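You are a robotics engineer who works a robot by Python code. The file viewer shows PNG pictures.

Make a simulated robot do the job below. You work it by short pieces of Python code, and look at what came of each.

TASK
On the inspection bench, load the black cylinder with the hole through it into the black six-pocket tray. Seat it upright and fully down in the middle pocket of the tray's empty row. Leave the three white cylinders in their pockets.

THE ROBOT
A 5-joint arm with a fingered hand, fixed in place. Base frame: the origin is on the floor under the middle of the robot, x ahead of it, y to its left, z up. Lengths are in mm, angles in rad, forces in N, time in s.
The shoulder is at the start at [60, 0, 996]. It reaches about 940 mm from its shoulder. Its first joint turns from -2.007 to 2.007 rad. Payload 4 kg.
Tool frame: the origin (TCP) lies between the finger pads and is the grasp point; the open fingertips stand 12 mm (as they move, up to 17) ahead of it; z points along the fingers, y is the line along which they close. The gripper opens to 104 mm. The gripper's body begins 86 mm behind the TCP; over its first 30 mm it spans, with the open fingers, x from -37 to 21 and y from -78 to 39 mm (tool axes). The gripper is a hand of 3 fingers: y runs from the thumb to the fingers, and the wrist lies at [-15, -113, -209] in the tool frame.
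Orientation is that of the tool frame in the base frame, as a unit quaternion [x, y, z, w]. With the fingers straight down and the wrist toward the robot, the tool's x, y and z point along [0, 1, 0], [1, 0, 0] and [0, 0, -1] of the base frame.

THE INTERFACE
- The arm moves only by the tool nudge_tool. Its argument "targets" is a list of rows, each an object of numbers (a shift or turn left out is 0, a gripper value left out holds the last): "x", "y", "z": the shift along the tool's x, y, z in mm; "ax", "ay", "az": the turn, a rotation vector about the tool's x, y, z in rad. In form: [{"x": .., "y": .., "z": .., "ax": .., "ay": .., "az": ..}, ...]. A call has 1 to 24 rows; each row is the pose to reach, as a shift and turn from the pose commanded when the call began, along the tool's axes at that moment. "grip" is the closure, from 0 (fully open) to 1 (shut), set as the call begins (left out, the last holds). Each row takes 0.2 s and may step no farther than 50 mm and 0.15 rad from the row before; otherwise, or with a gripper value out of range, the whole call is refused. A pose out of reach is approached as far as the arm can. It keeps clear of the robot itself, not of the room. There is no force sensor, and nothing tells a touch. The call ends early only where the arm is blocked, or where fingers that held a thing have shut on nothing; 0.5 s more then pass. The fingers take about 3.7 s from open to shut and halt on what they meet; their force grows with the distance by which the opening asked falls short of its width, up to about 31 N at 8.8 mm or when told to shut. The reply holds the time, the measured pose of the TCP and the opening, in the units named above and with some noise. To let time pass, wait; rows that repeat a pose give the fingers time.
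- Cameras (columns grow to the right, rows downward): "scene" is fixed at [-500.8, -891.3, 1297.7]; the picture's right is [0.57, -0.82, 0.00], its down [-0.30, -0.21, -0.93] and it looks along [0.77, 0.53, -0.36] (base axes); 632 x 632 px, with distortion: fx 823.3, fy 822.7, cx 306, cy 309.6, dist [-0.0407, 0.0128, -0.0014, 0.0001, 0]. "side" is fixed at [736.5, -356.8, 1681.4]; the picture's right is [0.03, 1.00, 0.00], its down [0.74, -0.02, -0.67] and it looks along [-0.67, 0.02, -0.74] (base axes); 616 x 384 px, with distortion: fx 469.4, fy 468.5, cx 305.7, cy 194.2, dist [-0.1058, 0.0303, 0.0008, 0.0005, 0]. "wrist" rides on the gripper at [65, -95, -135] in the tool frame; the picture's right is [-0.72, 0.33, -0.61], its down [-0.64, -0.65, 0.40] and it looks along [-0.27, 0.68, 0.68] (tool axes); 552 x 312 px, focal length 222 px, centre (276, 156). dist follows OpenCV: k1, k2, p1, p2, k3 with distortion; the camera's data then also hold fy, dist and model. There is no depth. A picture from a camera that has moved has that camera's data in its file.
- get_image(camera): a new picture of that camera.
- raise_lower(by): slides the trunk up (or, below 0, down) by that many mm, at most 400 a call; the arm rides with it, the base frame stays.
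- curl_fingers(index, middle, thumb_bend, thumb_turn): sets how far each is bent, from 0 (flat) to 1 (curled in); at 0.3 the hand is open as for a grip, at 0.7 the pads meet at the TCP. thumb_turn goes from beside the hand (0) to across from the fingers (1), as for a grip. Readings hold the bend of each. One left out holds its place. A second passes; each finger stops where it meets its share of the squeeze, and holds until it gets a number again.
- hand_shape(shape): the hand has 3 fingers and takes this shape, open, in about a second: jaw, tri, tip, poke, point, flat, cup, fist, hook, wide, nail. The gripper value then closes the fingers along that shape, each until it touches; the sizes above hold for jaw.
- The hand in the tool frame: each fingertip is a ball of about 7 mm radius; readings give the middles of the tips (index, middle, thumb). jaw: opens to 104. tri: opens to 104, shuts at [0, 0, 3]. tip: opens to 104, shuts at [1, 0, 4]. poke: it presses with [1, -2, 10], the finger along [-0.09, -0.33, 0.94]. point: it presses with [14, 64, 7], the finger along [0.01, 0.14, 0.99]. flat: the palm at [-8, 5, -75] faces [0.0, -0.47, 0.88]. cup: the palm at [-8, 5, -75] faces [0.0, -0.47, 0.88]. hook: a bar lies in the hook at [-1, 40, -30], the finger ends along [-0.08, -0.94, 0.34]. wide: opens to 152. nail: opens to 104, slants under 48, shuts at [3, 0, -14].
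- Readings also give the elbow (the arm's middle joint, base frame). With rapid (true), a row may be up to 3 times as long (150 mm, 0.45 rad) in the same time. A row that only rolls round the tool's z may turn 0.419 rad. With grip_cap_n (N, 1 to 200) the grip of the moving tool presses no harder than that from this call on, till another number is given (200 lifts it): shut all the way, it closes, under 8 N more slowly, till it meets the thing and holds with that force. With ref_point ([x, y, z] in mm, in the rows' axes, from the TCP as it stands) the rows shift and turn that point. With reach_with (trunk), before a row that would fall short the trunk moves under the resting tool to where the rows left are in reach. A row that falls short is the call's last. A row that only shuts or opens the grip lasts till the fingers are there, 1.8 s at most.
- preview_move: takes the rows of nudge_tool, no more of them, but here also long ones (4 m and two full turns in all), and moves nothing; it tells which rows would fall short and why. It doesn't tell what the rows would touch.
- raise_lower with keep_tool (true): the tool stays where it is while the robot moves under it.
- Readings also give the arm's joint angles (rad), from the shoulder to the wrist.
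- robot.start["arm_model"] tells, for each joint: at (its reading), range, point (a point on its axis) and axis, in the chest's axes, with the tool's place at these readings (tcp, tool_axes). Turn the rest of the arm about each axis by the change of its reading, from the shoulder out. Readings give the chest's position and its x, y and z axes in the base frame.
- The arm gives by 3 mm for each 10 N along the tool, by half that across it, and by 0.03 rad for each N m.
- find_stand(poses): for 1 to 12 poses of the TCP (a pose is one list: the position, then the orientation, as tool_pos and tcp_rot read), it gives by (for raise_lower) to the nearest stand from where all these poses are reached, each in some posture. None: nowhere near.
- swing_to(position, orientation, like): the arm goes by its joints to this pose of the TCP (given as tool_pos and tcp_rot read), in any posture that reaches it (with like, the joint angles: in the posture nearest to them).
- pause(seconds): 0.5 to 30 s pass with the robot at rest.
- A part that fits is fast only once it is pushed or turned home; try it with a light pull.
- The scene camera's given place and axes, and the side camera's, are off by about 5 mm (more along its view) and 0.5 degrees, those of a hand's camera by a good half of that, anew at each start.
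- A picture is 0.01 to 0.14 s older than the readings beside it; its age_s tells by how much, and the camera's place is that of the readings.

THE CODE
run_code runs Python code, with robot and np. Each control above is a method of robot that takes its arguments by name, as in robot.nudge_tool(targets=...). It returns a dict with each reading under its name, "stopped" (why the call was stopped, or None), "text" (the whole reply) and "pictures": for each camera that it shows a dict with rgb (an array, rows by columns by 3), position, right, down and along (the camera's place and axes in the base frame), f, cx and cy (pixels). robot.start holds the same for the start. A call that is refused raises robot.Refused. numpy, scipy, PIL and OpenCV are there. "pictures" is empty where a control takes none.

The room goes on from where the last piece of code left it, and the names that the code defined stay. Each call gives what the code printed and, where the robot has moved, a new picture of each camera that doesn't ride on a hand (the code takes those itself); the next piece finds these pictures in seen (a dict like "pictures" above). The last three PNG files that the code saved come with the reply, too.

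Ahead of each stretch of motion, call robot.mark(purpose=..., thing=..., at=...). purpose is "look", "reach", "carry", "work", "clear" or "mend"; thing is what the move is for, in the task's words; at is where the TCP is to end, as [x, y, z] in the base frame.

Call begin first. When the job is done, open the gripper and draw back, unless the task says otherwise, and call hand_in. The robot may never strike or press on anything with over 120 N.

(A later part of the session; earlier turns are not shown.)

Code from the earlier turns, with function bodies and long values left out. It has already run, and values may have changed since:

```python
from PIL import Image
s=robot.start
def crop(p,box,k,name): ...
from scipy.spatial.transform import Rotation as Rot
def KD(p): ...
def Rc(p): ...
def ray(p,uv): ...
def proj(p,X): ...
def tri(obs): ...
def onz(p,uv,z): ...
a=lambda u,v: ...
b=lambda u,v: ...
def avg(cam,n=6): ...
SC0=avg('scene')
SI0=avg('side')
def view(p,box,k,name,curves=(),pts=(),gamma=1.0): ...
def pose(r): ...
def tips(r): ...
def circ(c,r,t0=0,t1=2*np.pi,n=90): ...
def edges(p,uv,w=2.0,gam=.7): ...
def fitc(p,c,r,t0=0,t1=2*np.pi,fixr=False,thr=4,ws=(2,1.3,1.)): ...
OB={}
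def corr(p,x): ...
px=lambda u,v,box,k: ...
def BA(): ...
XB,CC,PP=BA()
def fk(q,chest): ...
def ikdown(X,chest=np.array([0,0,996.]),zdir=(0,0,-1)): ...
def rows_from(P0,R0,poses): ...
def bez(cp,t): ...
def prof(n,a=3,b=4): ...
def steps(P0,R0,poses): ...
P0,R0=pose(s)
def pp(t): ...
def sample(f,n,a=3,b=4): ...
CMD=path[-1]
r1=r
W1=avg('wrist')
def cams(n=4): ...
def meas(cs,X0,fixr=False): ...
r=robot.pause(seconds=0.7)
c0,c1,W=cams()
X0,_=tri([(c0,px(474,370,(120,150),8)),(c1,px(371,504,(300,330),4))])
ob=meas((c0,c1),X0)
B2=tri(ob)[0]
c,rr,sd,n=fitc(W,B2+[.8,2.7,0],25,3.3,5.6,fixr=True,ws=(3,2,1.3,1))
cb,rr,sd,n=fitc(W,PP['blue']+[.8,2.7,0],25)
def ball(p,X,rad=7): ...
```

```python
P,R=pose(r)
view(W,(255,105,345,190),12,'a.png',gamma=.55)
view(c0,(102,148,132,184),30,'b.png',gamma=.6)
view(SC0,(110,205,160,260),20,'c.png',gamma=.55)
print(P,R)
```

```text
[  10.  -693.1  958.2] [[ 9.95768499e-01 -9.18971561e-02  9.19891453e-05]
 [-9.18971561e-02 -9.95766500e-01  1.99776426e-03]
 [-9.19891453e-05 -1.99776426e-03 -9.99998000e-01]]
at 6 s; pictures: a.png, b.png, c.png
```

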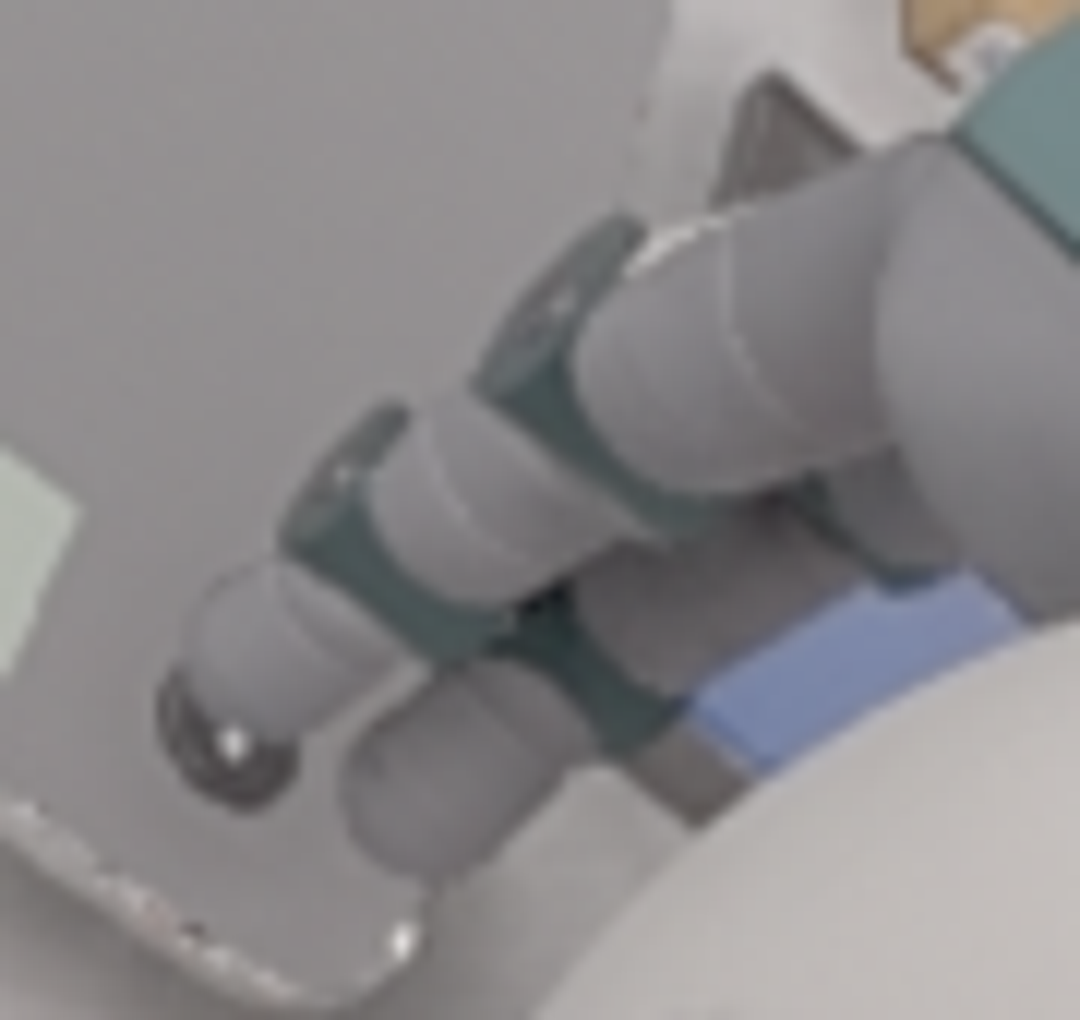

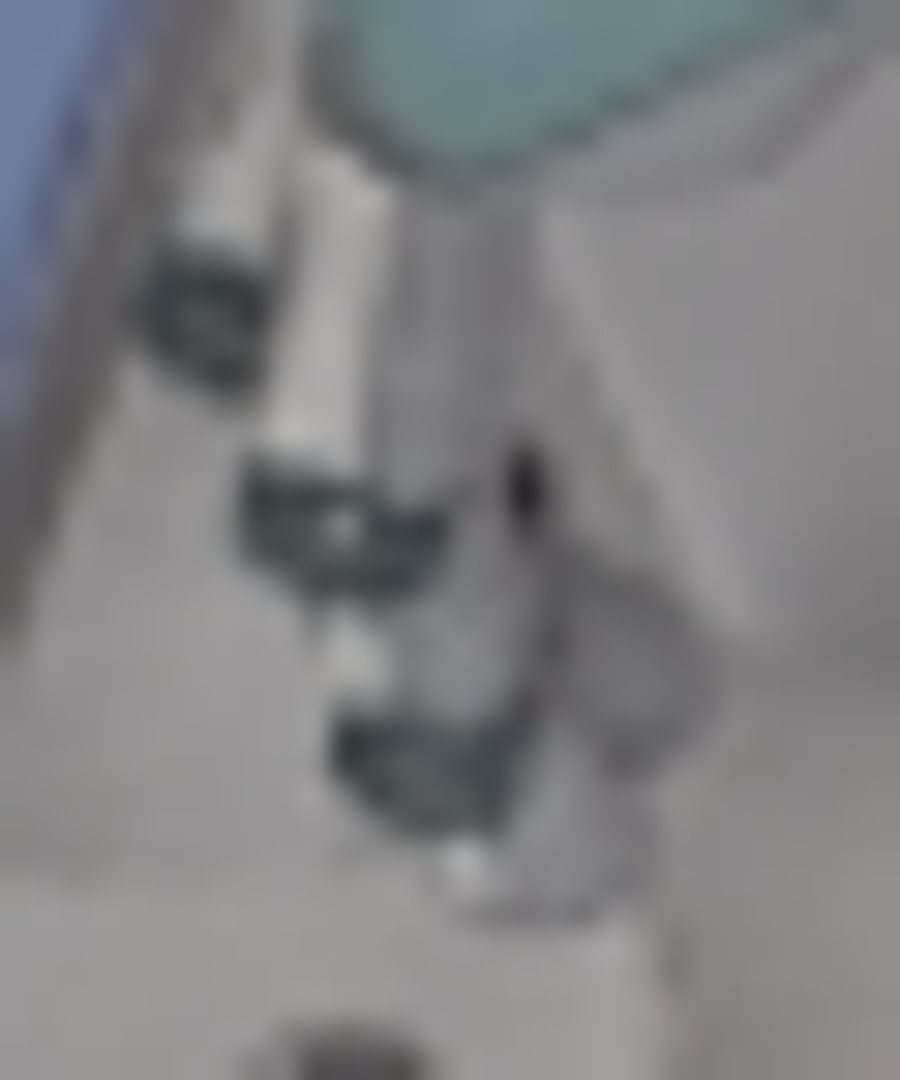

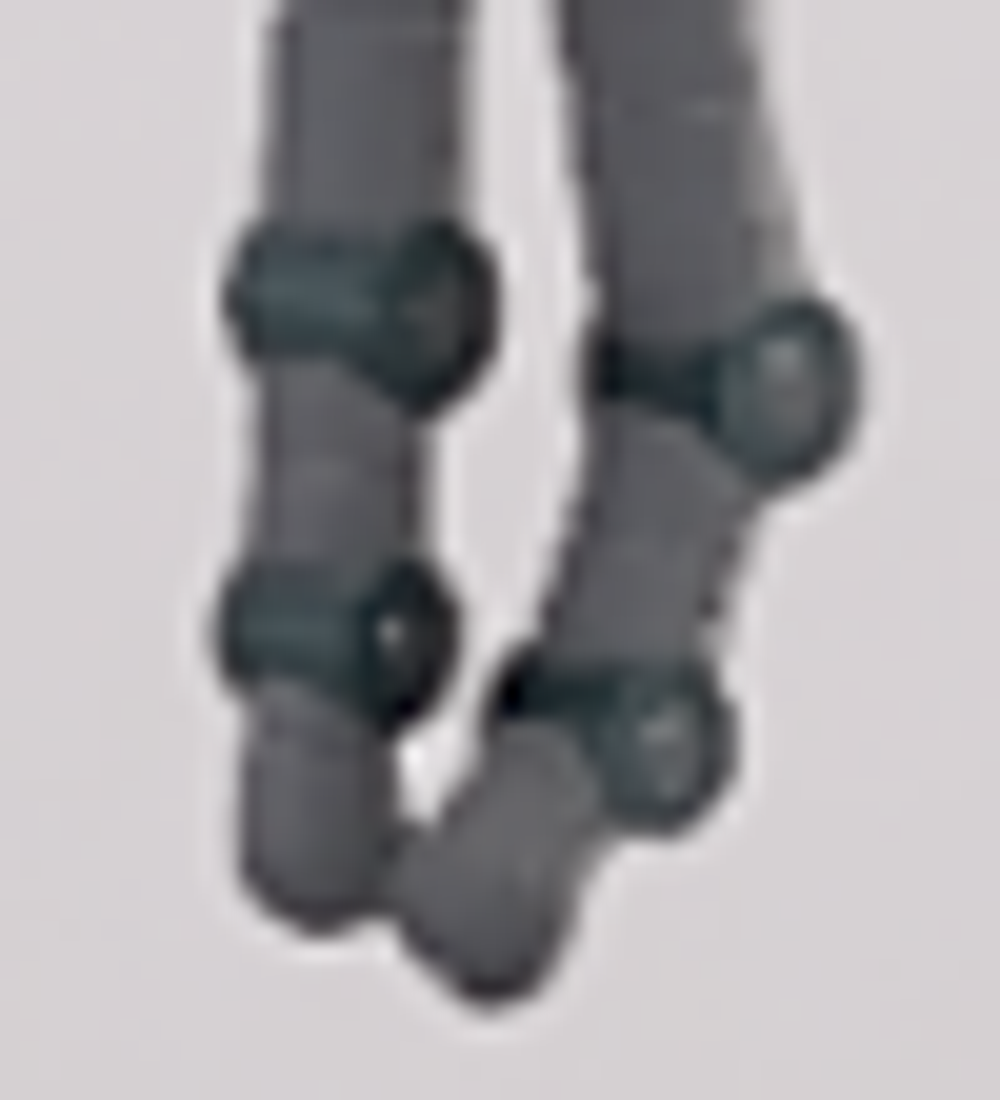

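```python
Wc=dict(W);Wc['position']=W['position']+np.array([-.6,-2,0])
for nm,uw,us in(('tip',(275,655),(555,835)),('dip',(342,476),(435,780)),('pip',(558,305),(345,540))):
    X,e=tri([(Wc,px(*uw,(255,105),12)),(c0,px(*us,(102,148),30))]);print(nm,(R.T@(X-P)).round(1),np.round(e,1))
    if nm=='dip':dip=R.T@(X-P)
def Rdown(X):
    rr=np.hypot(X[0]-60,X[1]);an=np.arctan2(X[1],X[0]-60)-np.arcsin(14.5/rr)
    return np.c_[[-np.sin(an),np.cos(an),0],[np.cos(an),np.sin(an),0],[0,0,-1.]]
Rg=Rdown(B2)
def dcyl(X,c):
    dr=np.hypot(*(X[:,:2]-c[:2]).T)-25;dz=X[:,2]-c[2]
    return np.where((dr>0)&(dz>0),np.hypot(dr,dz),np.maximum(dr,dz)).min()
t=np.linspace(0,6.28,40)
for z in(906,909,912):
  for op in(79,70,66,62):
    Gg=np.r_[B2[:2],z]+Rg[:,0]*1.3;d=(79-op)/2
    K=dip+[0,-d*.85,0]+7*np.c_[0*t,np.cos(t),np.sin(t)]
    print(z,op,round(dcyl(Gg+K@Rg.T,PP['blue']),1),round(dcyl(Gg+np.array([[5.8,47.1-d,4]])@Rg.T,PP['blue'])-8,1))
```

```text
tip [ 7.7 44.4  2.9] [0.3 0.3]
dip [ 15.9  46.7 -12. ] [0.6 0.6]
pip [ 17.8  44.4 -37.7] [0.2 0.2]
906 79 4.6 8.5
906 70 7.2 11.5
906 66 8.5 12.9
906 62 9.8 14.4
909 79 4.7 8.5
909 70 7.3 11.5
909 66 8.6 12.9
909 62 9.9 14.4
912 79 5.4 8.5
912 70 7.9 11.5
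912 66 9.1 12.9
912 62 10.4 14.4
at 6 s; pictures: none, as the robot has not moved
```

```python
def rayT(p,uv,P,R,xs):
    o,d=ray(p,uv);o=R.T@(o-P);d=R.T@d
    return [(o+d*(x-o[0])/d[0]).round(1) for x in xs]
print('mid dip -x face',rayT(c1,px(1097,727,(390,400),8),P,R,(-19,-21,-23,-25)))
print('mid pip -x face',rayT(c1,px(1168,453,(390,400),8),P,R,(-23,-25,-27)))
print('mid pip +x face',rayT(c0,px(210,325,(102,148),30),P,R,(-7,-9,-11)))
print('mid nail corner',rayT(c1,px(1030,870,(390,400),8),P,R,(-12,-15,-18)),rayT(c1,px(1092,830,(390,400),8),P,R,(-6,-12,-15,-18)))
print('mid dip wrist',rayT(Wc,px(660,735,(255,105),12),P,R,(-19,-21,-23,-25)))
print('start dip',rayT(CC[1],px(662,745,(110,205),20),P0,R0,(-19,-21,-23,-25)))
print('start pip',rayT(CC[1],px(787,392,(110,205),20),P0,R0,(-23,-25,-27)))
print('start tip',rayT(CC[1],px(485,915,(110,205),20),P0,R0,(-11,)))
Rp=Rdown(PP['p2'])
for k in('w1','w2','w3'):print(k,(Rp.T@(PP[k]-PP['p2'])).round(1))
```

```text
mid dip -x face [array([-19. ,  56.4, -11.2]), array([-21. ,  57.2, -12.6]), array([-23.,  58., -14.]), array([-25. ,  58.8, -15.3])]
mid pip -x face [array([-23. ,  61.2, -42.7]), array([-25.,  62., -44.]), array([-27. ,  62.8, -45.2])]
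mid pip +x face [array([ -7. ,  64.5, -34. ]), array([ -9. ,  65.8, -32. ]), array([-11. ,  67.2, -30.1])]
mid nail corner [array([-12. ,  49.1,  10.8]), array([-15. ,  50.3,   8.6]), array([-18. ,  51.5,   6.5])] [array([-6. , 51.9,  8.5]), array([-12. ,  54.3,   4.2]), array([-15. ,  55.5,   2.1]), array([-18. ,  56.7,  -0.1])]
mid dip wrist [array([-19. ,  53.1,  -9.6]), array([-21. ,  56.6,  -6.6]), array([-23. ,  60.1,  -3.6]), array([-25. ,  63.6,  -0.6])]
start dip [array([-19. ,  62.6, -12. ]), array([-21. ,  60.5, -11.5]), array([-23. ,  58.5, -11.1]), array([-25. ,  56.5, -10.7])]
start pip [array([-23. ,  57.6, -39.9]), array([-25. ,  55.6, -39.5]), array([-27. ,  53.5, -39. ])]
start tip [array([-11. ,  59.5,   4.7])]
w1 [-104.7   42.7  -32. ]
w2 [-31.1  73.7 -32. ]
w3 [ 42.4 104.7 -32. ]
at 6 s; pictures: none, as the robot has not moved
```

```python
def go(cp,n,a=2,b=3,**kw):
    global r
    P,R=pose(r);Rs=Rdown(P)
    f=lambda t:(lambda X:(X,Rdown(X)))(bez([P]+list(cp),t))
    path=sample(f,n,a,b)
    r=robot.nudge_tool(targets=rows_from(P,Rs,path),**kw);print(r['text'],r['stopped']);return path
Gg=np.array([45.8,-609.3,914])+Rg[:,0]*1.3-Rg[:,1]*.5
P,R=pose(r);print(Rot.from_matrix(R.T@Rdown(P)).as_rotvec())
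cp=[[Gg[0],Gg[1],962],[Gg[0],Gg[1],962],[Gg[0],Gg[1],950],Gg]
tp=np.array([[5.8,42,4],[-11,41,4],[-.4,-42,3.5]])
cl=min(dcyl(bez([P]+cp,t)+tp@Rg.T,c)-8 for t in np.linspace(0,1,200) for c in(B2,PP['blue']));print('clearance',cl);assert cl>5
robot.mark(purpose='reach',thing='black cylinder with the hole through it',at=[float(v) for v in Gg])
path=go(cp,10,1,5,grip=0.34)
c0,c1,W=cams()
view(c1,(340,380,540,530),6,'a.png',[ball(c1,X) for X in tips(r)]+[proj(c1,circ(B2,25))],gamma=.6)
view(c0,(125,150,225,235),10,'b.png',[ball(c0,X) for X in tips(r)]+[proj(c0,circ(B2,25))],gamma=.7)
view(W,(150,80,400,312),4,'c.png',[proj(W,circ(B2,25))],pts=proj(W,tips(r)),gamma=.7)
```

```text
[-1.99772612e-03  9.28438580e-05  8.55612583e-04]
clearance 8.046465279261135
clock: 8.7
tool_pos: [46.1, -610.2, 912.8]
tcp_rot: [1.0, -0.024, 0.0, 0.001]
grip_width: 67.7
shape: jaw
bend: [0.44, 0.44, 0.44, 0.99]
fingertips: [[6.4, 41.1, 3.6], [-11.4, 41.5, 3.4], [-1.2, -41.8, 3.1]]
joint angles: [1.62, 0.445, 0.0, 1.71, 0.0, 0.339, 0.0]
elbow: [50.7, -180.8, 1288.5]
joints allow a turn about the tool's z of: [0.0, 0.0]
trunk travel left (down, up): [-509.0, 481.0]
chest position: [0.4, 0.2, 997.1]
chest axes: [[1.0, 0.0, 0.0], [0.0, 1.0, 0.0002], [0.0, -0.0002, 1.0]] None
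at 9 s; pictures: scene, side, a.png, b.png, c.png
```

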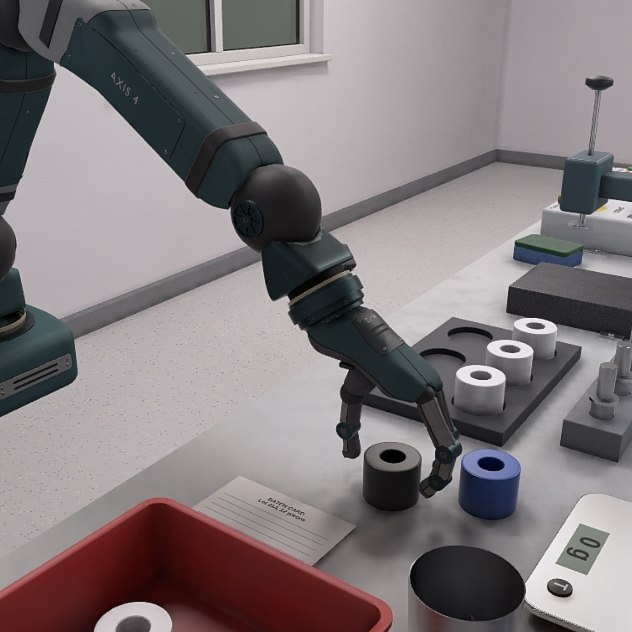

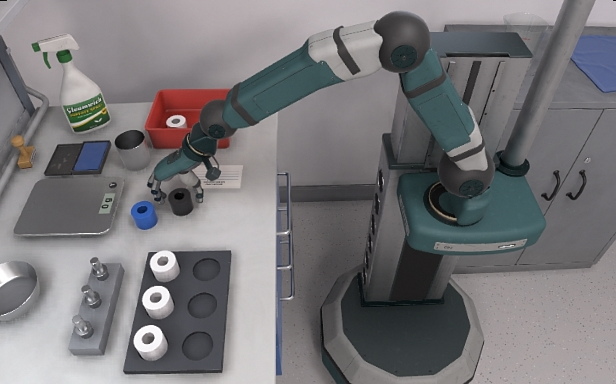

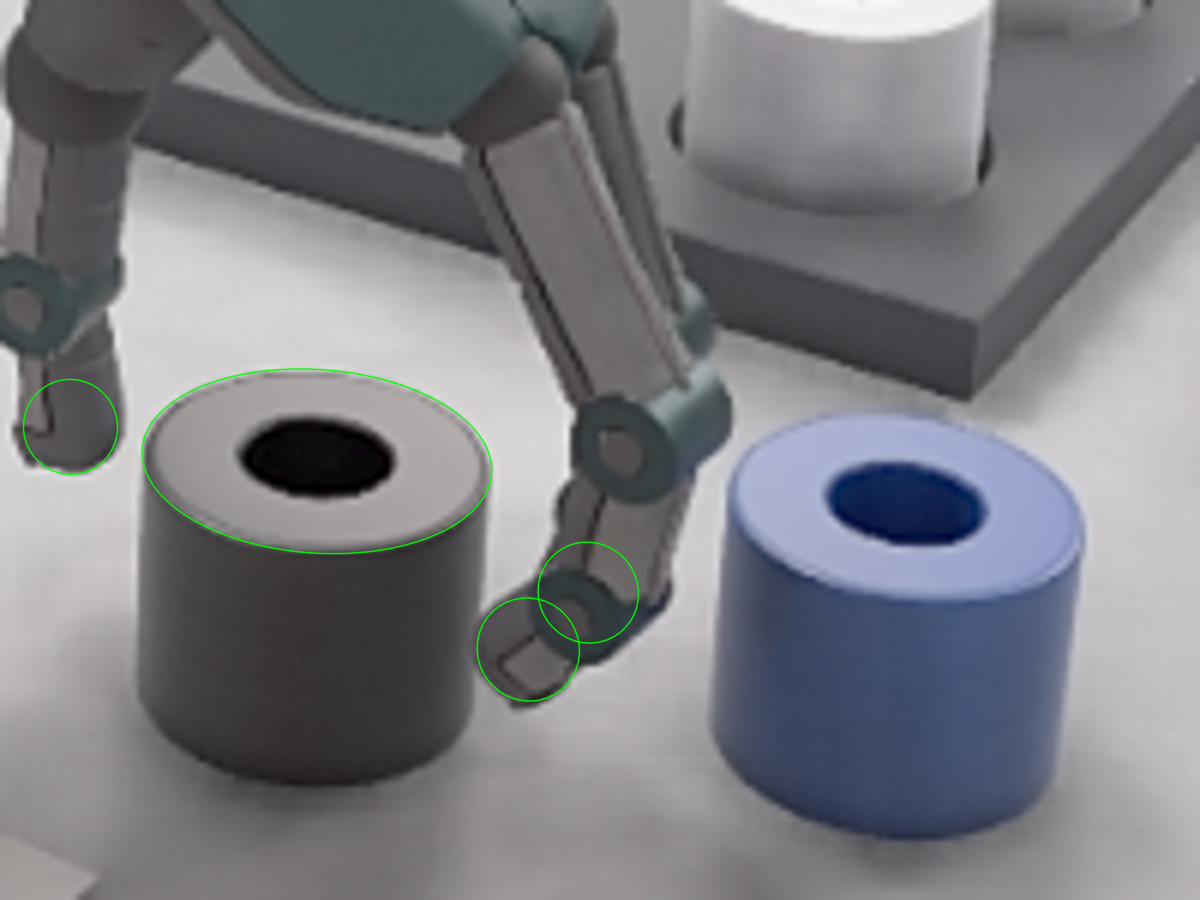

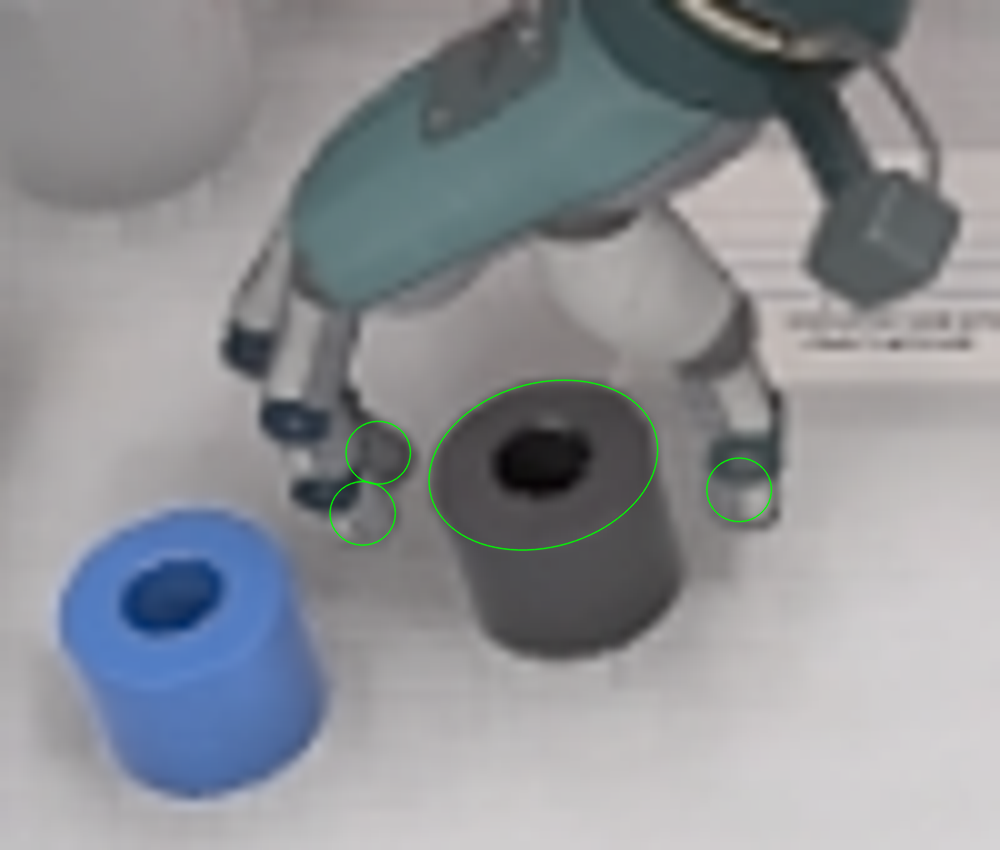

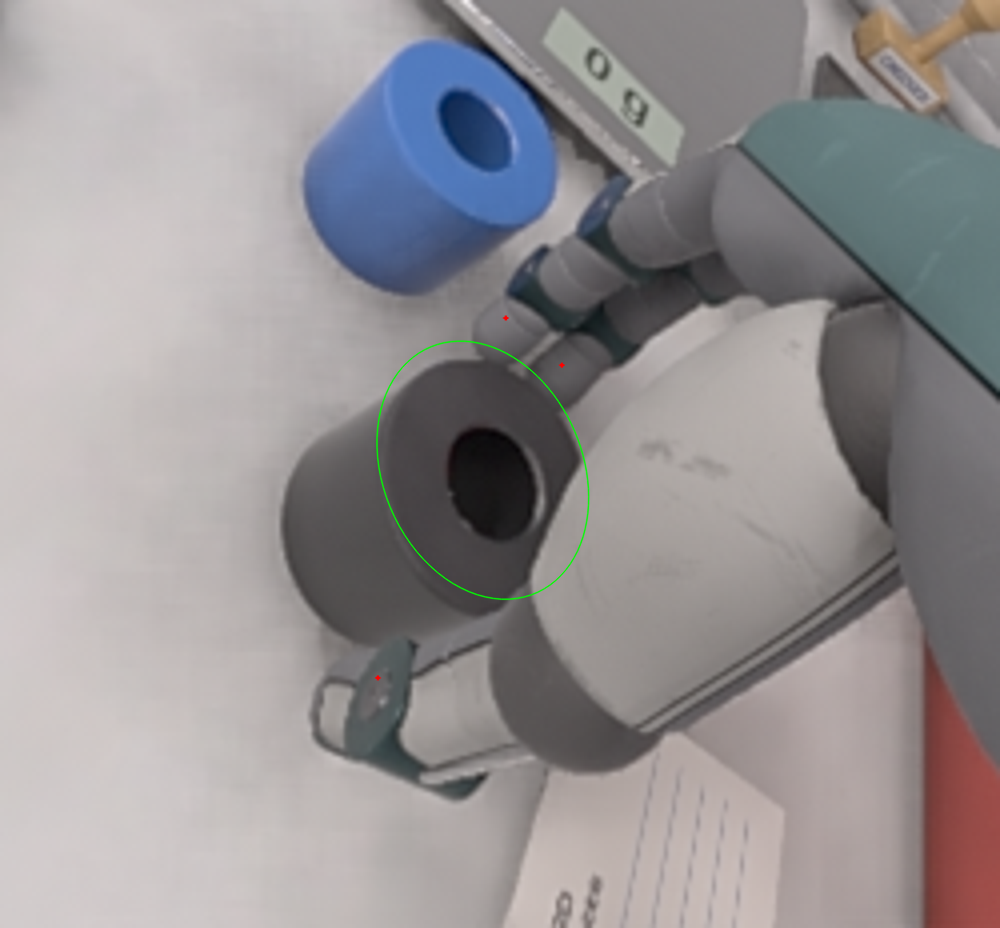

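```python
P1,R1=pose(r1);camT=R1.T@(W1['position']-np.array([10,-693.1,958.1]));camR=Rc(W1)@R1
def tcpW(W):
    R=Rc(W).T@camR;return W['position']-R@camT,R
Pn,Rn=tcpW(W);print(Pn.round(1),Rn[:,2].round(4))
d=Rg.T@(np.array([B2[0],B2[1],914])+Rg[:,0]*1.6-Rg[:,1]*.5-Pn);print(d);assert np.linalg.norm(d)<4
Wpre=W
robot.mark(purpose='reach',thing='black cylinder with the hole through it',at=[float(v) for v in Gg])
r=robot.nudge_tool(targets=[dict(x=float(d[0]),y=float(d[1]),z=float(d[2]))]*5,grip=1,grip_cap_n=15);print(r['text'],r['stopped'])
c0,c1,W=cams()
ob=meas((c0,c1),B2);print(tri(ob),tcpW(W)[0])
view(c1,(340,380,540,530),6,'a.png',[ball(c1,X) for X in tips(r)]+[proj(c1,circ(B2,25)),proj(c1,circ(B2-[0,0,39],25))],gamma=.6)
view(c0,(125,150,225,235),10,'b.png',[ball(c0,X) for X in tips(r)]+[proj(c0,circ(B2,25)),proj(c0,circ(B2-[0,0,39],25))],gamma=.7)
view(W,(150,80,400,312),4,'c.png',pts=proj(W,tips(r)),gamma=.7)
```

```text
[  43.2 -609.4  912.8] [ 1.8e-03 -6.0e-04 -1.0e+00]
[ 4.49901427 -0.06063654 -1.16668705]
Traceback (most recent call last):
  File "code16", line 5, in <module>
    d=Rg.T@(np.array([B2[0],B2[1],914])+Rg[:,0]*1.6-Rg[:,1]*.5-Pn);print(d);assert np.linalg.norm(d)<4
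                                                                                   ^^^^^^^^^^^^^^^^^^^
AssertionError
at 9 s; pictures: none, as the robot has not moved
```

```python
print('camT',camT,'start',R0.T@(s['pictures']['wrist']['position']-P0),'pause',R1.T@(Wc['position']-[-.6,-2,0]-np.array([10,-693.1,958.2])))
print(W1['position'],Wc['position']-[-.6,-2,0])
for i in range(4):
    g=robot.get_image(camera='wrist');w=g['pictures']['wrist'];print(w['position'],tcpW(w)[0].round(1),g['taken'])
print(g['text'])
print(robot.preview_move(targets=[dict(z=0.)])['text'],tips(r))
W=avg('wrist',4)
c,rr,sd,n=fitc(W,onz(W,px(495,484,(150,80),4),919.1),10.9);print(c,rr,sd)
c,rr,sd,n=fitc(W,onz(W,px(477,129,(150,80),4),919.1),10.9);print(c,rr,sd)
```

```text
camT [  65.64515969  -94.96042603 -134.49412812] start [  64.10721297  -94.4093059  -135.46039349] pause [  65.63596961  -95.06000208 -134.49373776]
[  83.8 -605.1 1093.1] [  83.8 -605.  1093.2]
[ 113.3 -517.8 1047.4] [  43.2 -609.4  912.8] 
[ 113.3 -517.8 1047.4] [  43.2 -609.4  912.8] 
[ 113.3 -517.8 1047.4] [  43.2 -609.4  912.8] 
[ 113.3 -517.8 1047.4] [  43.2 -609.4  912.8] 
taken
every row is in reach
fingertips at the last pose, as now bent (base frame): [[50.0, -651.0, 909.0], [33.0, -650.0, 910.0], [48.0, -568.0, 911.0]] [[  50.5207964  -651.56681665  909.28246682]
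 [  32.72211084 -651.11204825  909.48241205]
 [  46.90647586 -568.39683902  909.61639684]]
[  44.22977454 -606.70677627  919.1       ] 10.760436145268539 0.19873592075860308
[  80.44299644 -682.95435414  919.1       ] 10.735842318509851 0.1892568821216346
at 9 s; pictures: scene, side
```

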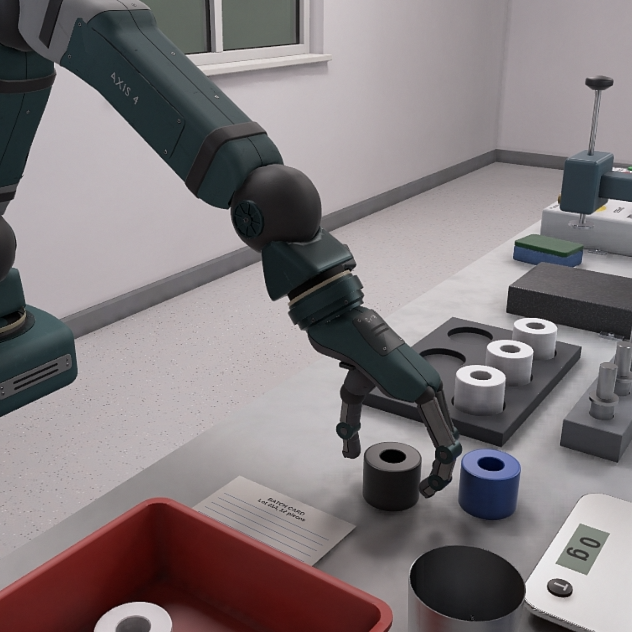

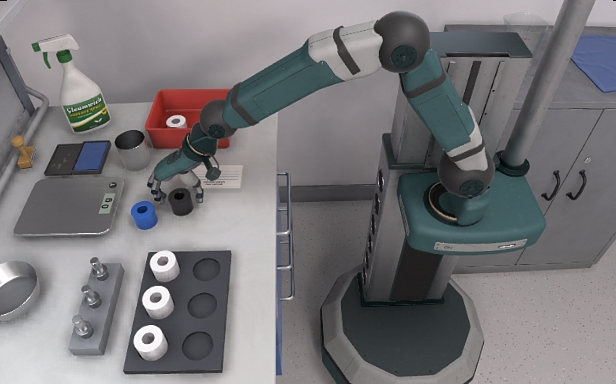

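```python
Wpre=W
robot.mark(purpose='reach',thing='black cylinder with the hole through it',at=[47.3,-610.,914.])
r=robot.nudge_tool(targets=[dict(x=1.2,y=-.4,z=-1.0)]*5,grip=1,grip_cap_n=15);print(r['text'],r['stopped'])
c0,c1,W=cams()
ob=meas((c0,c1),B2);print(tri(ob),tcpW(W)[0])
view(c1,(340,380,540,530),6,'a.png',[ball(c1,X) for X in tips(r)]+[proj(c1,circ(B2,25)),proj(c1,circ(B2-[0,0,39],25))],gamma=.6)
view(c0,(125,150,225,235),10,'b.png',[ball(c0,X) for X in tips(r)]+[proj(c0,circ(B2,25)),proj(c0,circ(B2-[0,0,39],25))],gamma=.7)
view(W,(150,80,400,312),4,'c.png',pts=proj(W,tips(r)),gamma=.7)
```

```text
clock: 10.2
tool_pos: [45.9, -608.1, 914.6]
tcp_rot: [1.0, -0.024, 0.0, 0.001]
grip_width: 43.5
shape: jaw
bend: [0.54, 0.54, 0.52, 1.0]
fingertips: [[6.6, 28.0, 4.4], [-10.6, 28.3, 3.1], [0.1, -30.6, 2.6]]
joint angles: [1.618, 0.442, 0.0, 1.712, 0.0, 0.34, 0.002]
elbow: [50.6, -179.4, 1288.4]
joints allow a turn about the tool's z of: [0.0, 0.0]
trunk travel left (down, up): [-509.0, 481.0]
chest position: [0.4, 0.3, 997.1]
chest axes: [[1.0, 0.0, 0.0], [0.0, 1.0, 0.0001], [0.0, -0.0001, 1.0]] None
   [  46.1 -607.2  919. ] 25.0 0.37 [  45.7 -607.   919. ] 10.49 0.19
   [  46.9 -607.3  919. ] 24.09 0.4 [  46.5 -606.8  919. ] 11.05 0.2
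(array([  46.22259987, -607.13227638,  919.33995781]), [np.float64(0.1304106874721112), np.float64(0.13041068747207335)]) [  46.4305702  -609.58627296  913.54236099]
at 10 s; pictures: scene, side, a.png, b.png, c.png
```

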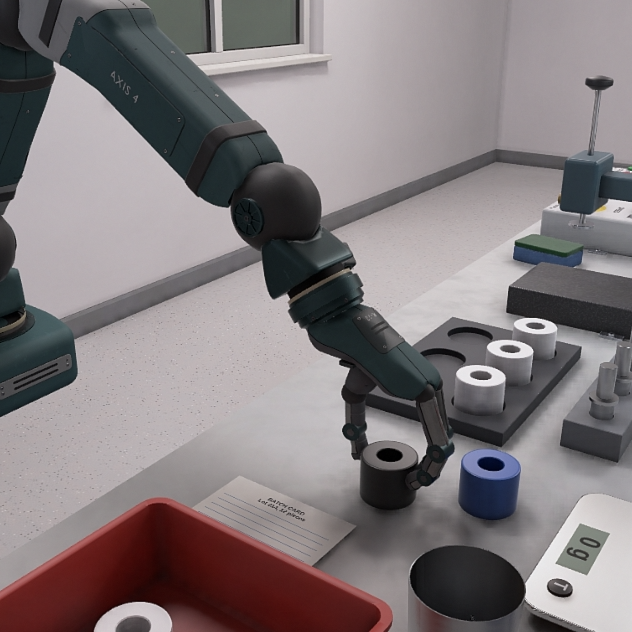

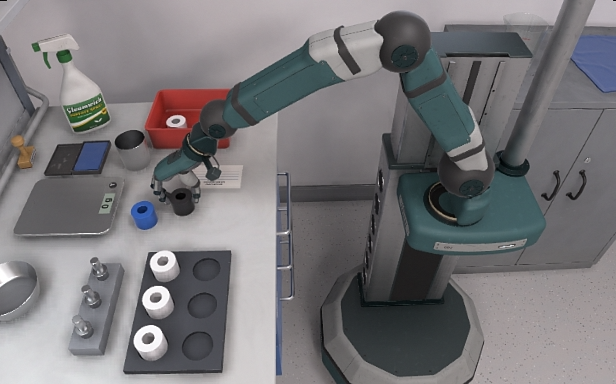

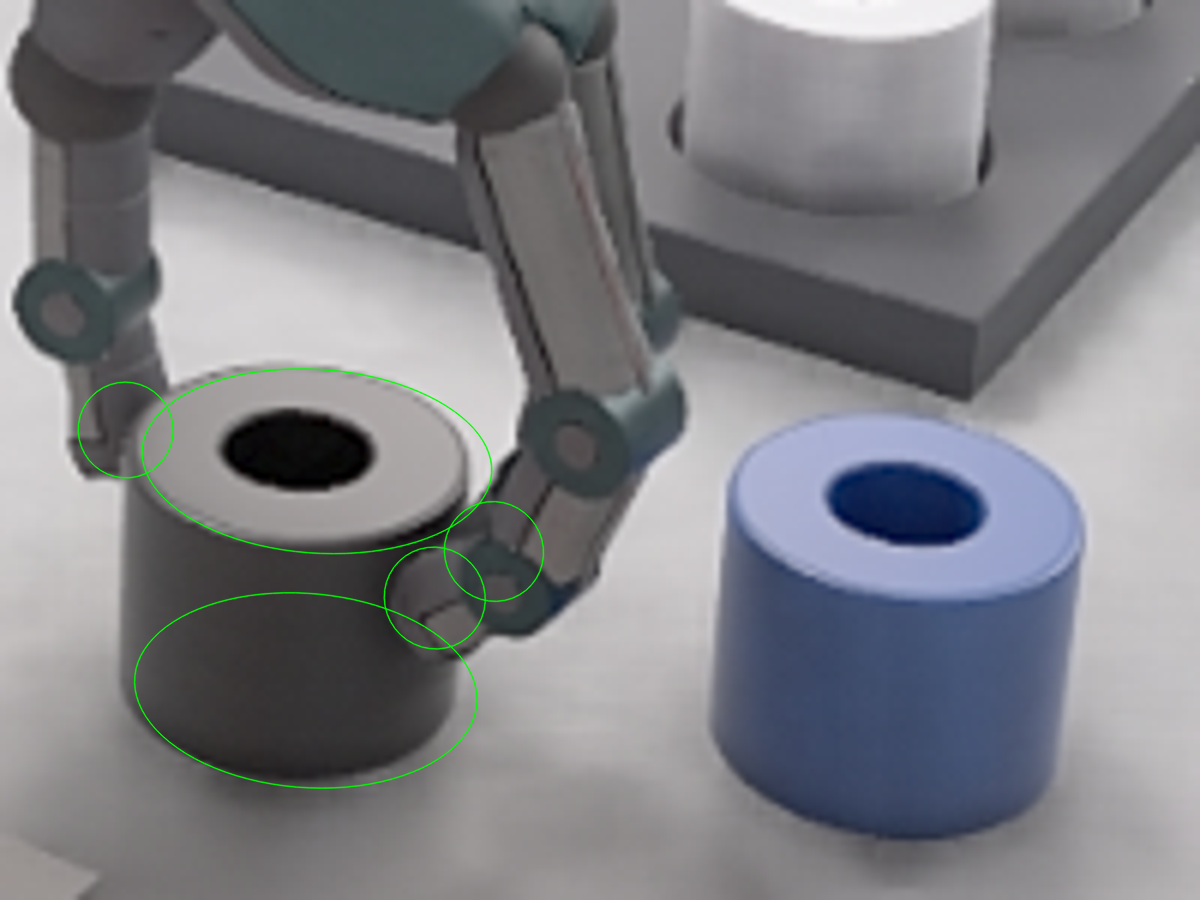

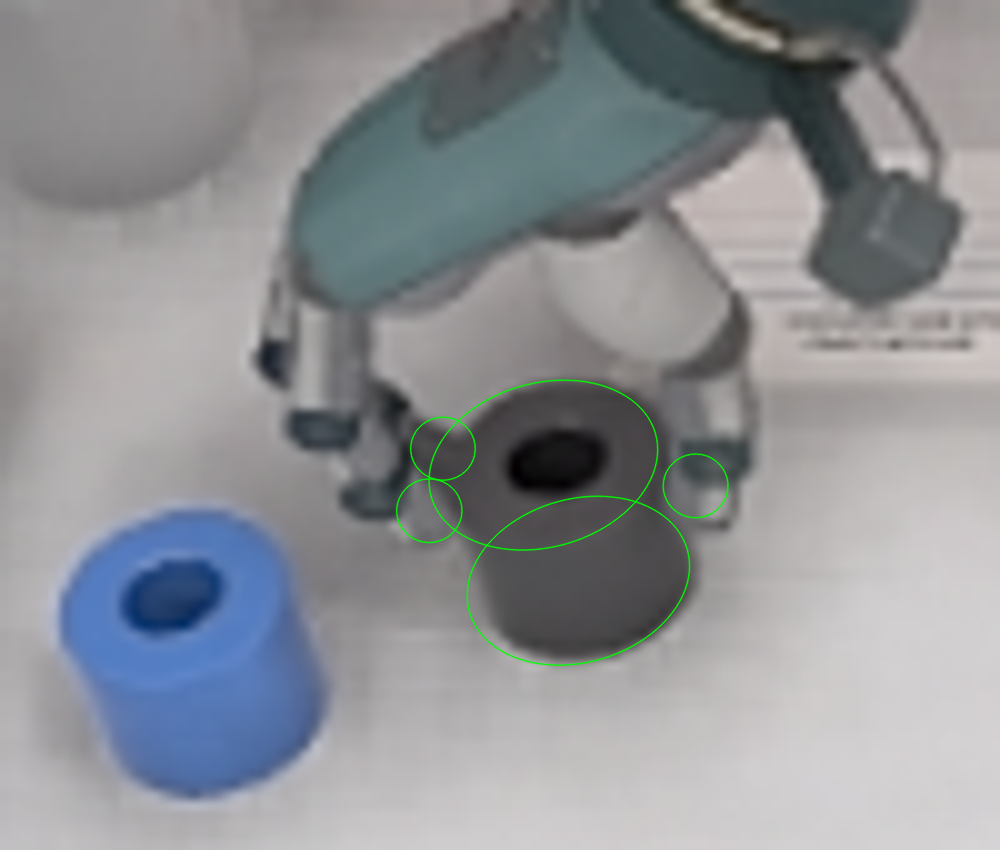

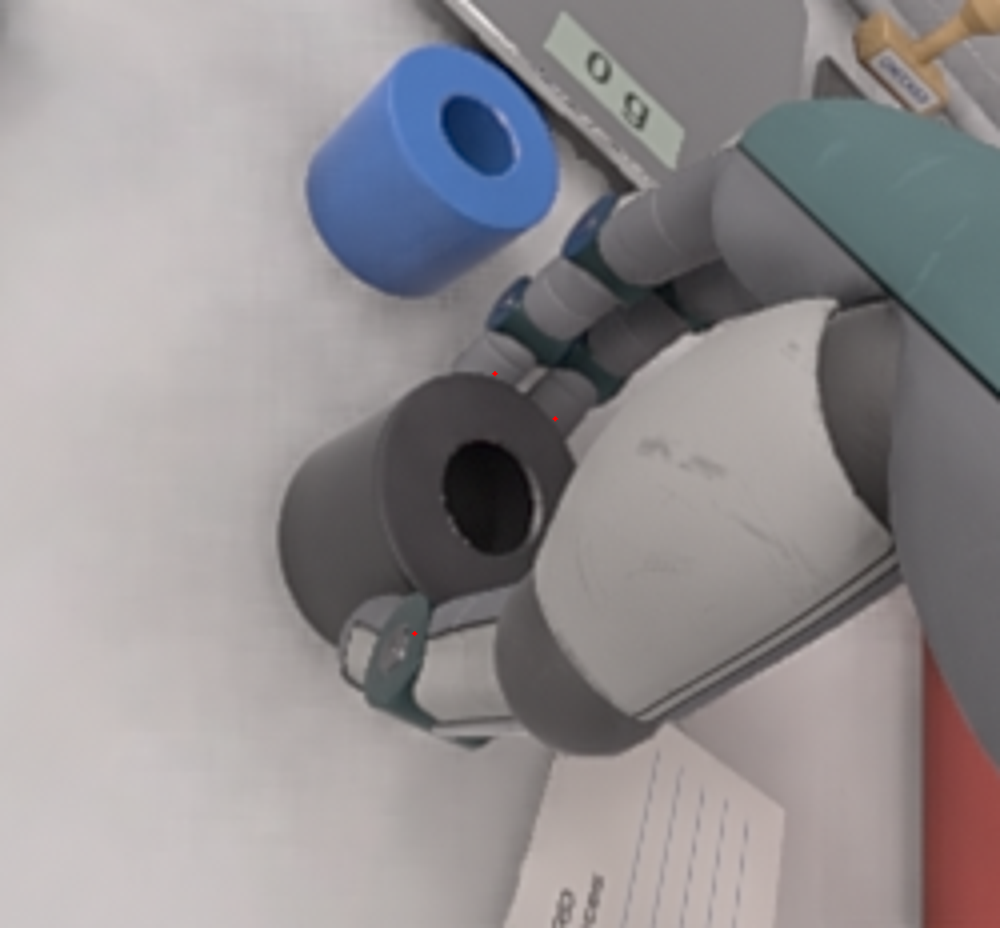

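```python
Wg=W;rg=r;P,R=pose(r)
off=np.array([0.,-1.3,0])
H=np.r_[PP['p2'][:2],939.]-Rp@off
cp=[P+[0,0,55],P+[15,10,105],H+[-25,5,80],H+[0,0,40],H]
tp=np.array([[6,30,4],[-11,30,4],[-12,43,-10],[0,-31,3]]);cl=[];cl2=[];cl3=[]
for t in np.linspace(0,1,200):
    X=bez([P]+cp,t);Rx=Rdown(X);bot=circ(X+Rx@off-[0,0,35],25)
    cl.append(min(dcyl(X+tp@Rx.T,PP[k])-8 for k in('blue','w1','w2','w3')));cl2.append(min(dcyl(bot,PP[k]) for k in('blue','w1','w2','w3')))
    if X[0]>145:cl3.append(bot[0,2]-895.2)
print(min(cl),min(cl2),min(cl3),max(cl3));assert min(cl)>7 and min(cl2)>15
robot.mark(purpose='carry',thing="black cylinder, to the middle pocket of the tray's empty row",at=[float(H[0]),float(H[1]),922.])
path=go(cp,15,3,5)
c0,c1,W=cams()
P,R=pose(r);Bt=P+R@off+[0,0,4.7]
cu=lambda p:[proj(p,circ(Bt,25)),proj(p,circ(Bt-[0,0,39.5],25)),proj(p,circ(PP['p2'],27.4))]
view(c1,(390,270,540,400),8,'a.png',cu(c1),gamma=.55)
view(c0,(140,250,240,335),11,'b.png',cu(c0),gamma=.6)
view(W,(150,80,400,312),4,'c.png',gamma=.6)
```

```text
15.26560690312673 29.7826689912157 8.799999999999955 69.44421925581287
clock: 13.7
tool_pos: [303.2, -536.8, 940.5]
tcp_rot: [0.98, 0.199, -0.002, -0.001]
grip_width: 41.7
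shape: jaw
bend: [0.55, 0.55, 0.54, 1.0]
fingertips: [[5.9, 27.5, 4.4], [-11.4, 27.1, 4.3], [0.1, -30.6, 2.6]]
joint angles: [1.171, 0.356, 0.0, 1.759, 0.0, 0.386, -0.002]
elbow: [119.7, -142.2, 1302.0]
joints allow a turn about the tool's z of: [0.0, 0.0]
trunk travel left (down, up): [-509.0, 481.0]
chest position: [0.4, 0.3, 997.1]
chest axes: [[1.0, 0.0, 0.0], [0.0, 1.0, 0.0001], [0.0, -0.0001, 1.0]] None
at 14 s; pictures: scene, side, a.png, b.png, c.png
```

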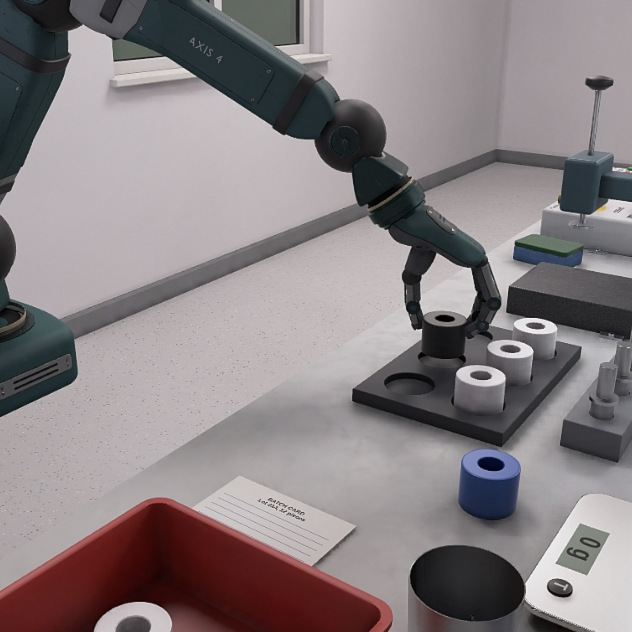

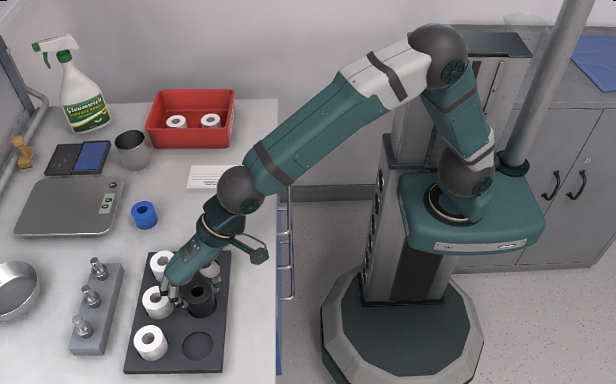

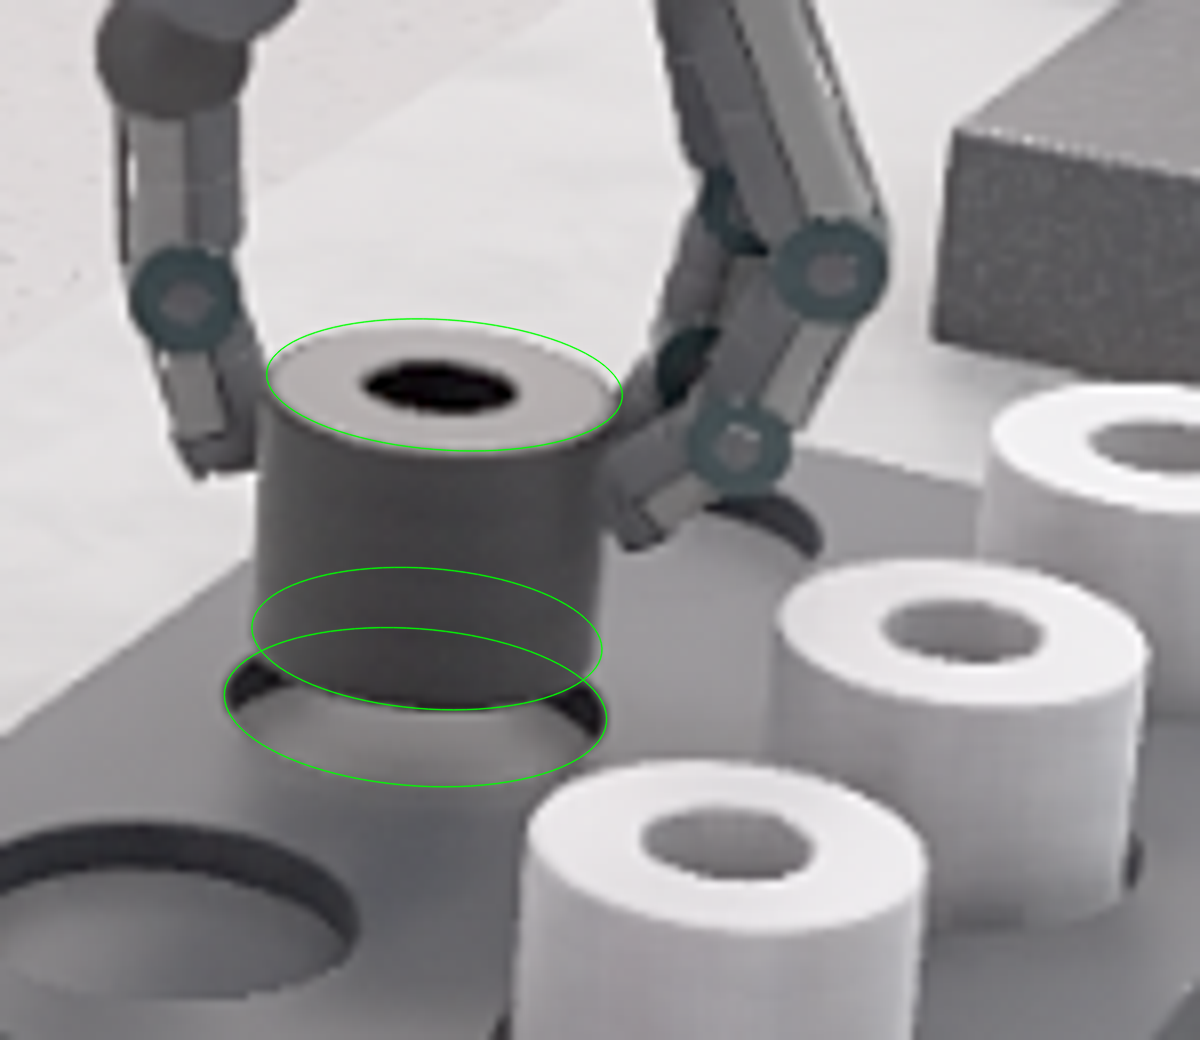

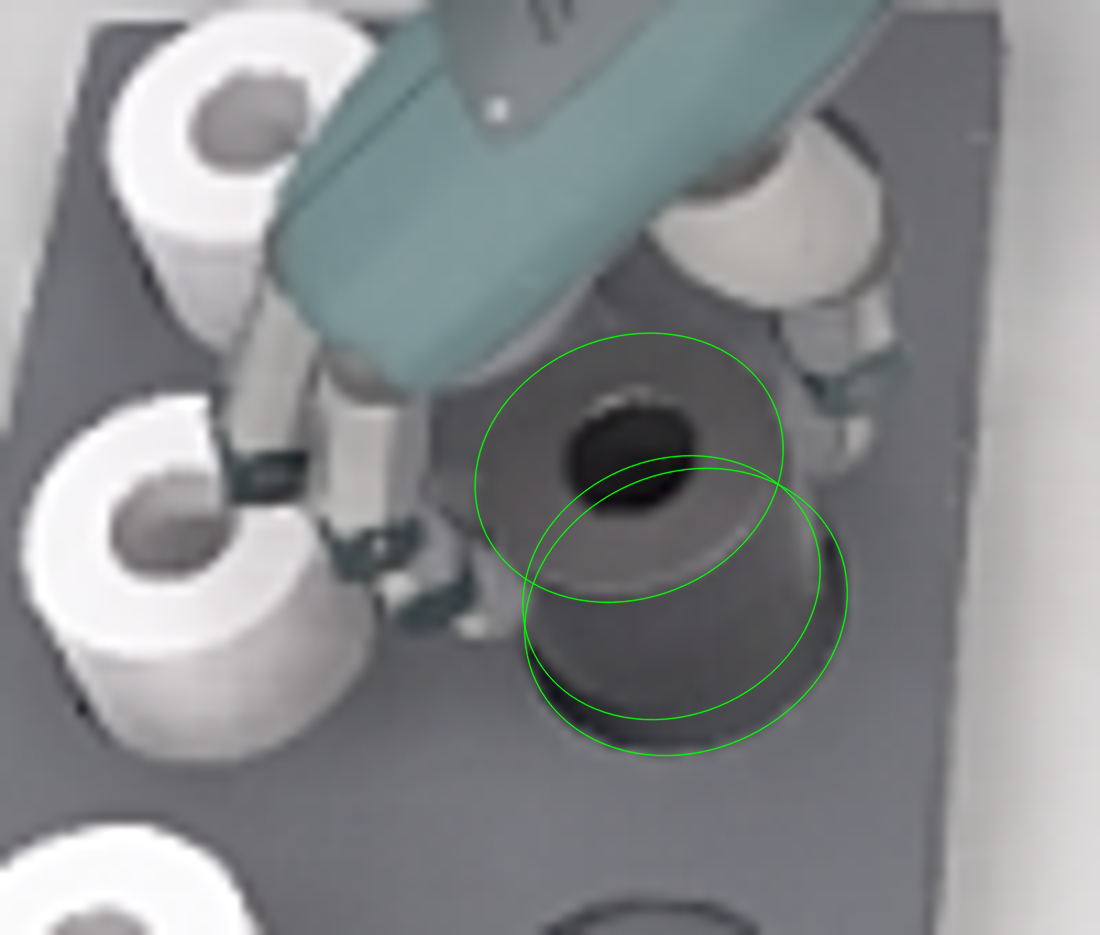

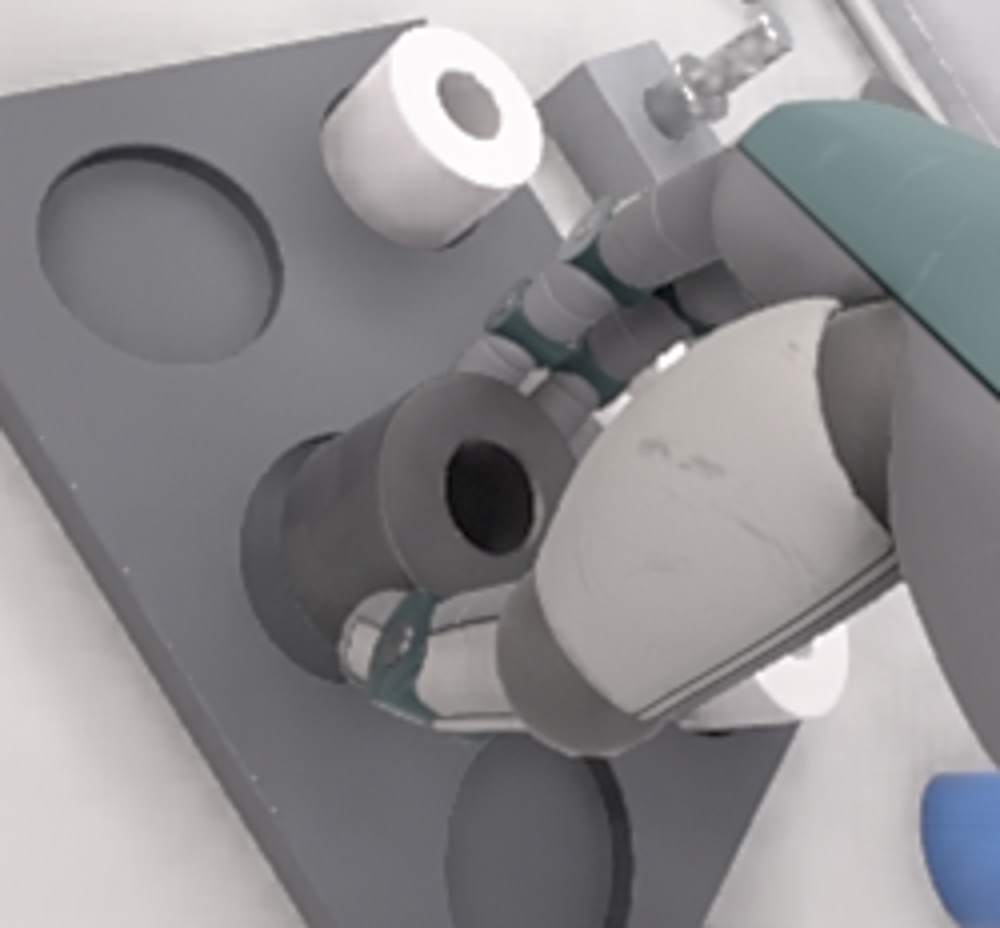

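```python
def hole(cs,X0):
    for i in range(2):
        ob=[(p,proj(p,fitc(p,X0,10.8,ws=(2.5,1.5,1))[0])[0]) for p in cs];X0,e=tri(ob)
    return X0,e
Bh,e=hole((c0,c1),Bt);print('top',Bh,e,'pocket',PP['p2'],'diff',Bh-PP['p2'])
print('ref on table',hole(CC,PP['black']),PP['black'])
cb,rr,sd,n=fitc(c1,Bh-[0,0,39.5],24.5,2.6,4.6,fixr=True);print('bottom scene',cb,sd,n)
# wrist view: pocket against held cylinder
cp3=fitc(W,onz(W,px(160,253,(150,80),4),895.2),27.4,ws=(3,2,1.3,1));print('p3 wrist',cp3)
dW=cp3[0]-PP['p3']
cp2=fitc(W,PP['p2']+dW,27.4,-.6,1.6,fixr=True);print('p2 wrist',cp2)
ch=fitc(W,onz(W,px(493,497,(150,80),4),Bh[2]),10.9);print('hole wrist',ch,ch[0]-cp2[0])
dp=rayT(c1,px(738,447,(390,270),8),P,R,(-19.5,))[0];print('dip',dp)
print('nail',rayT(c1,px(640,550,(390,270),8),P,R,(-15,)))
print('w2 in tool frame when seated',R.T@(PP['w2']-(P+np.r_[PP['p2'][:2],927.2]-Bh)))
# pocket depth, far wall in the scene picture
for dz in(6,7,8):print(dz,fitc(CC[1],PP['p2']-[0,0,dz],27.4,-.4,1.2,fixr=True,ws=(1.5,1))[0])
```

```text
top [ 301.33571419 -535.63985104  944.95712436] [np.float64(0.12205790277138069), np.float64(0.12205790277136487)] pocket [ 301.4393086  -535.09435037  895.2138707 ] diff [-0.10359442 -0.54550067 49.74325366]
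ref on table (array([   7.35643482, -695.01300442,  919.267125  ]), [np.float64(0.008508906044819534), np.float64(0.0085089060447608)]) [   7.29016885 -695.08908334  919.17109418]
bottom scene [ 301.49296547 -535.47653719  905.45712436] 0.21454791764247688 85
p3 wrist (array([ 381.1240665 , -533.32511908,  895.2       ]), np.float64(27.76414543836092), np.float64(0.17743994254785958), 90)
p2 wrist (array([ 301.07836594, -532.93841071,  895.2       ]), 27.4, np.float64(0.1954375267471085), 89)
hole wrist (array([ 300.30833533, -533.25045157,  944.95712436]), np.float64(10.789270510990141), np.float64(0.23772311948813415), 90) [-0.77003061 -0.31204086 49.75712436]
dip [-19.5  39.8  -6.2]
nail [array([-15. ,  27.8,  12.3])]
w2 in tool frame when seated [-32.53973584  71.80717834  -4.51362998]
6 [ 298.2437384  -536.61097305  889.2138707 ]
7 [ 300.30241701 -535.69380977  888.2138707 ]
8 [ 302.33546981 -534.79367858  887.2138707 ]
at 14 s; pictures: none, as the robot has not moved
```

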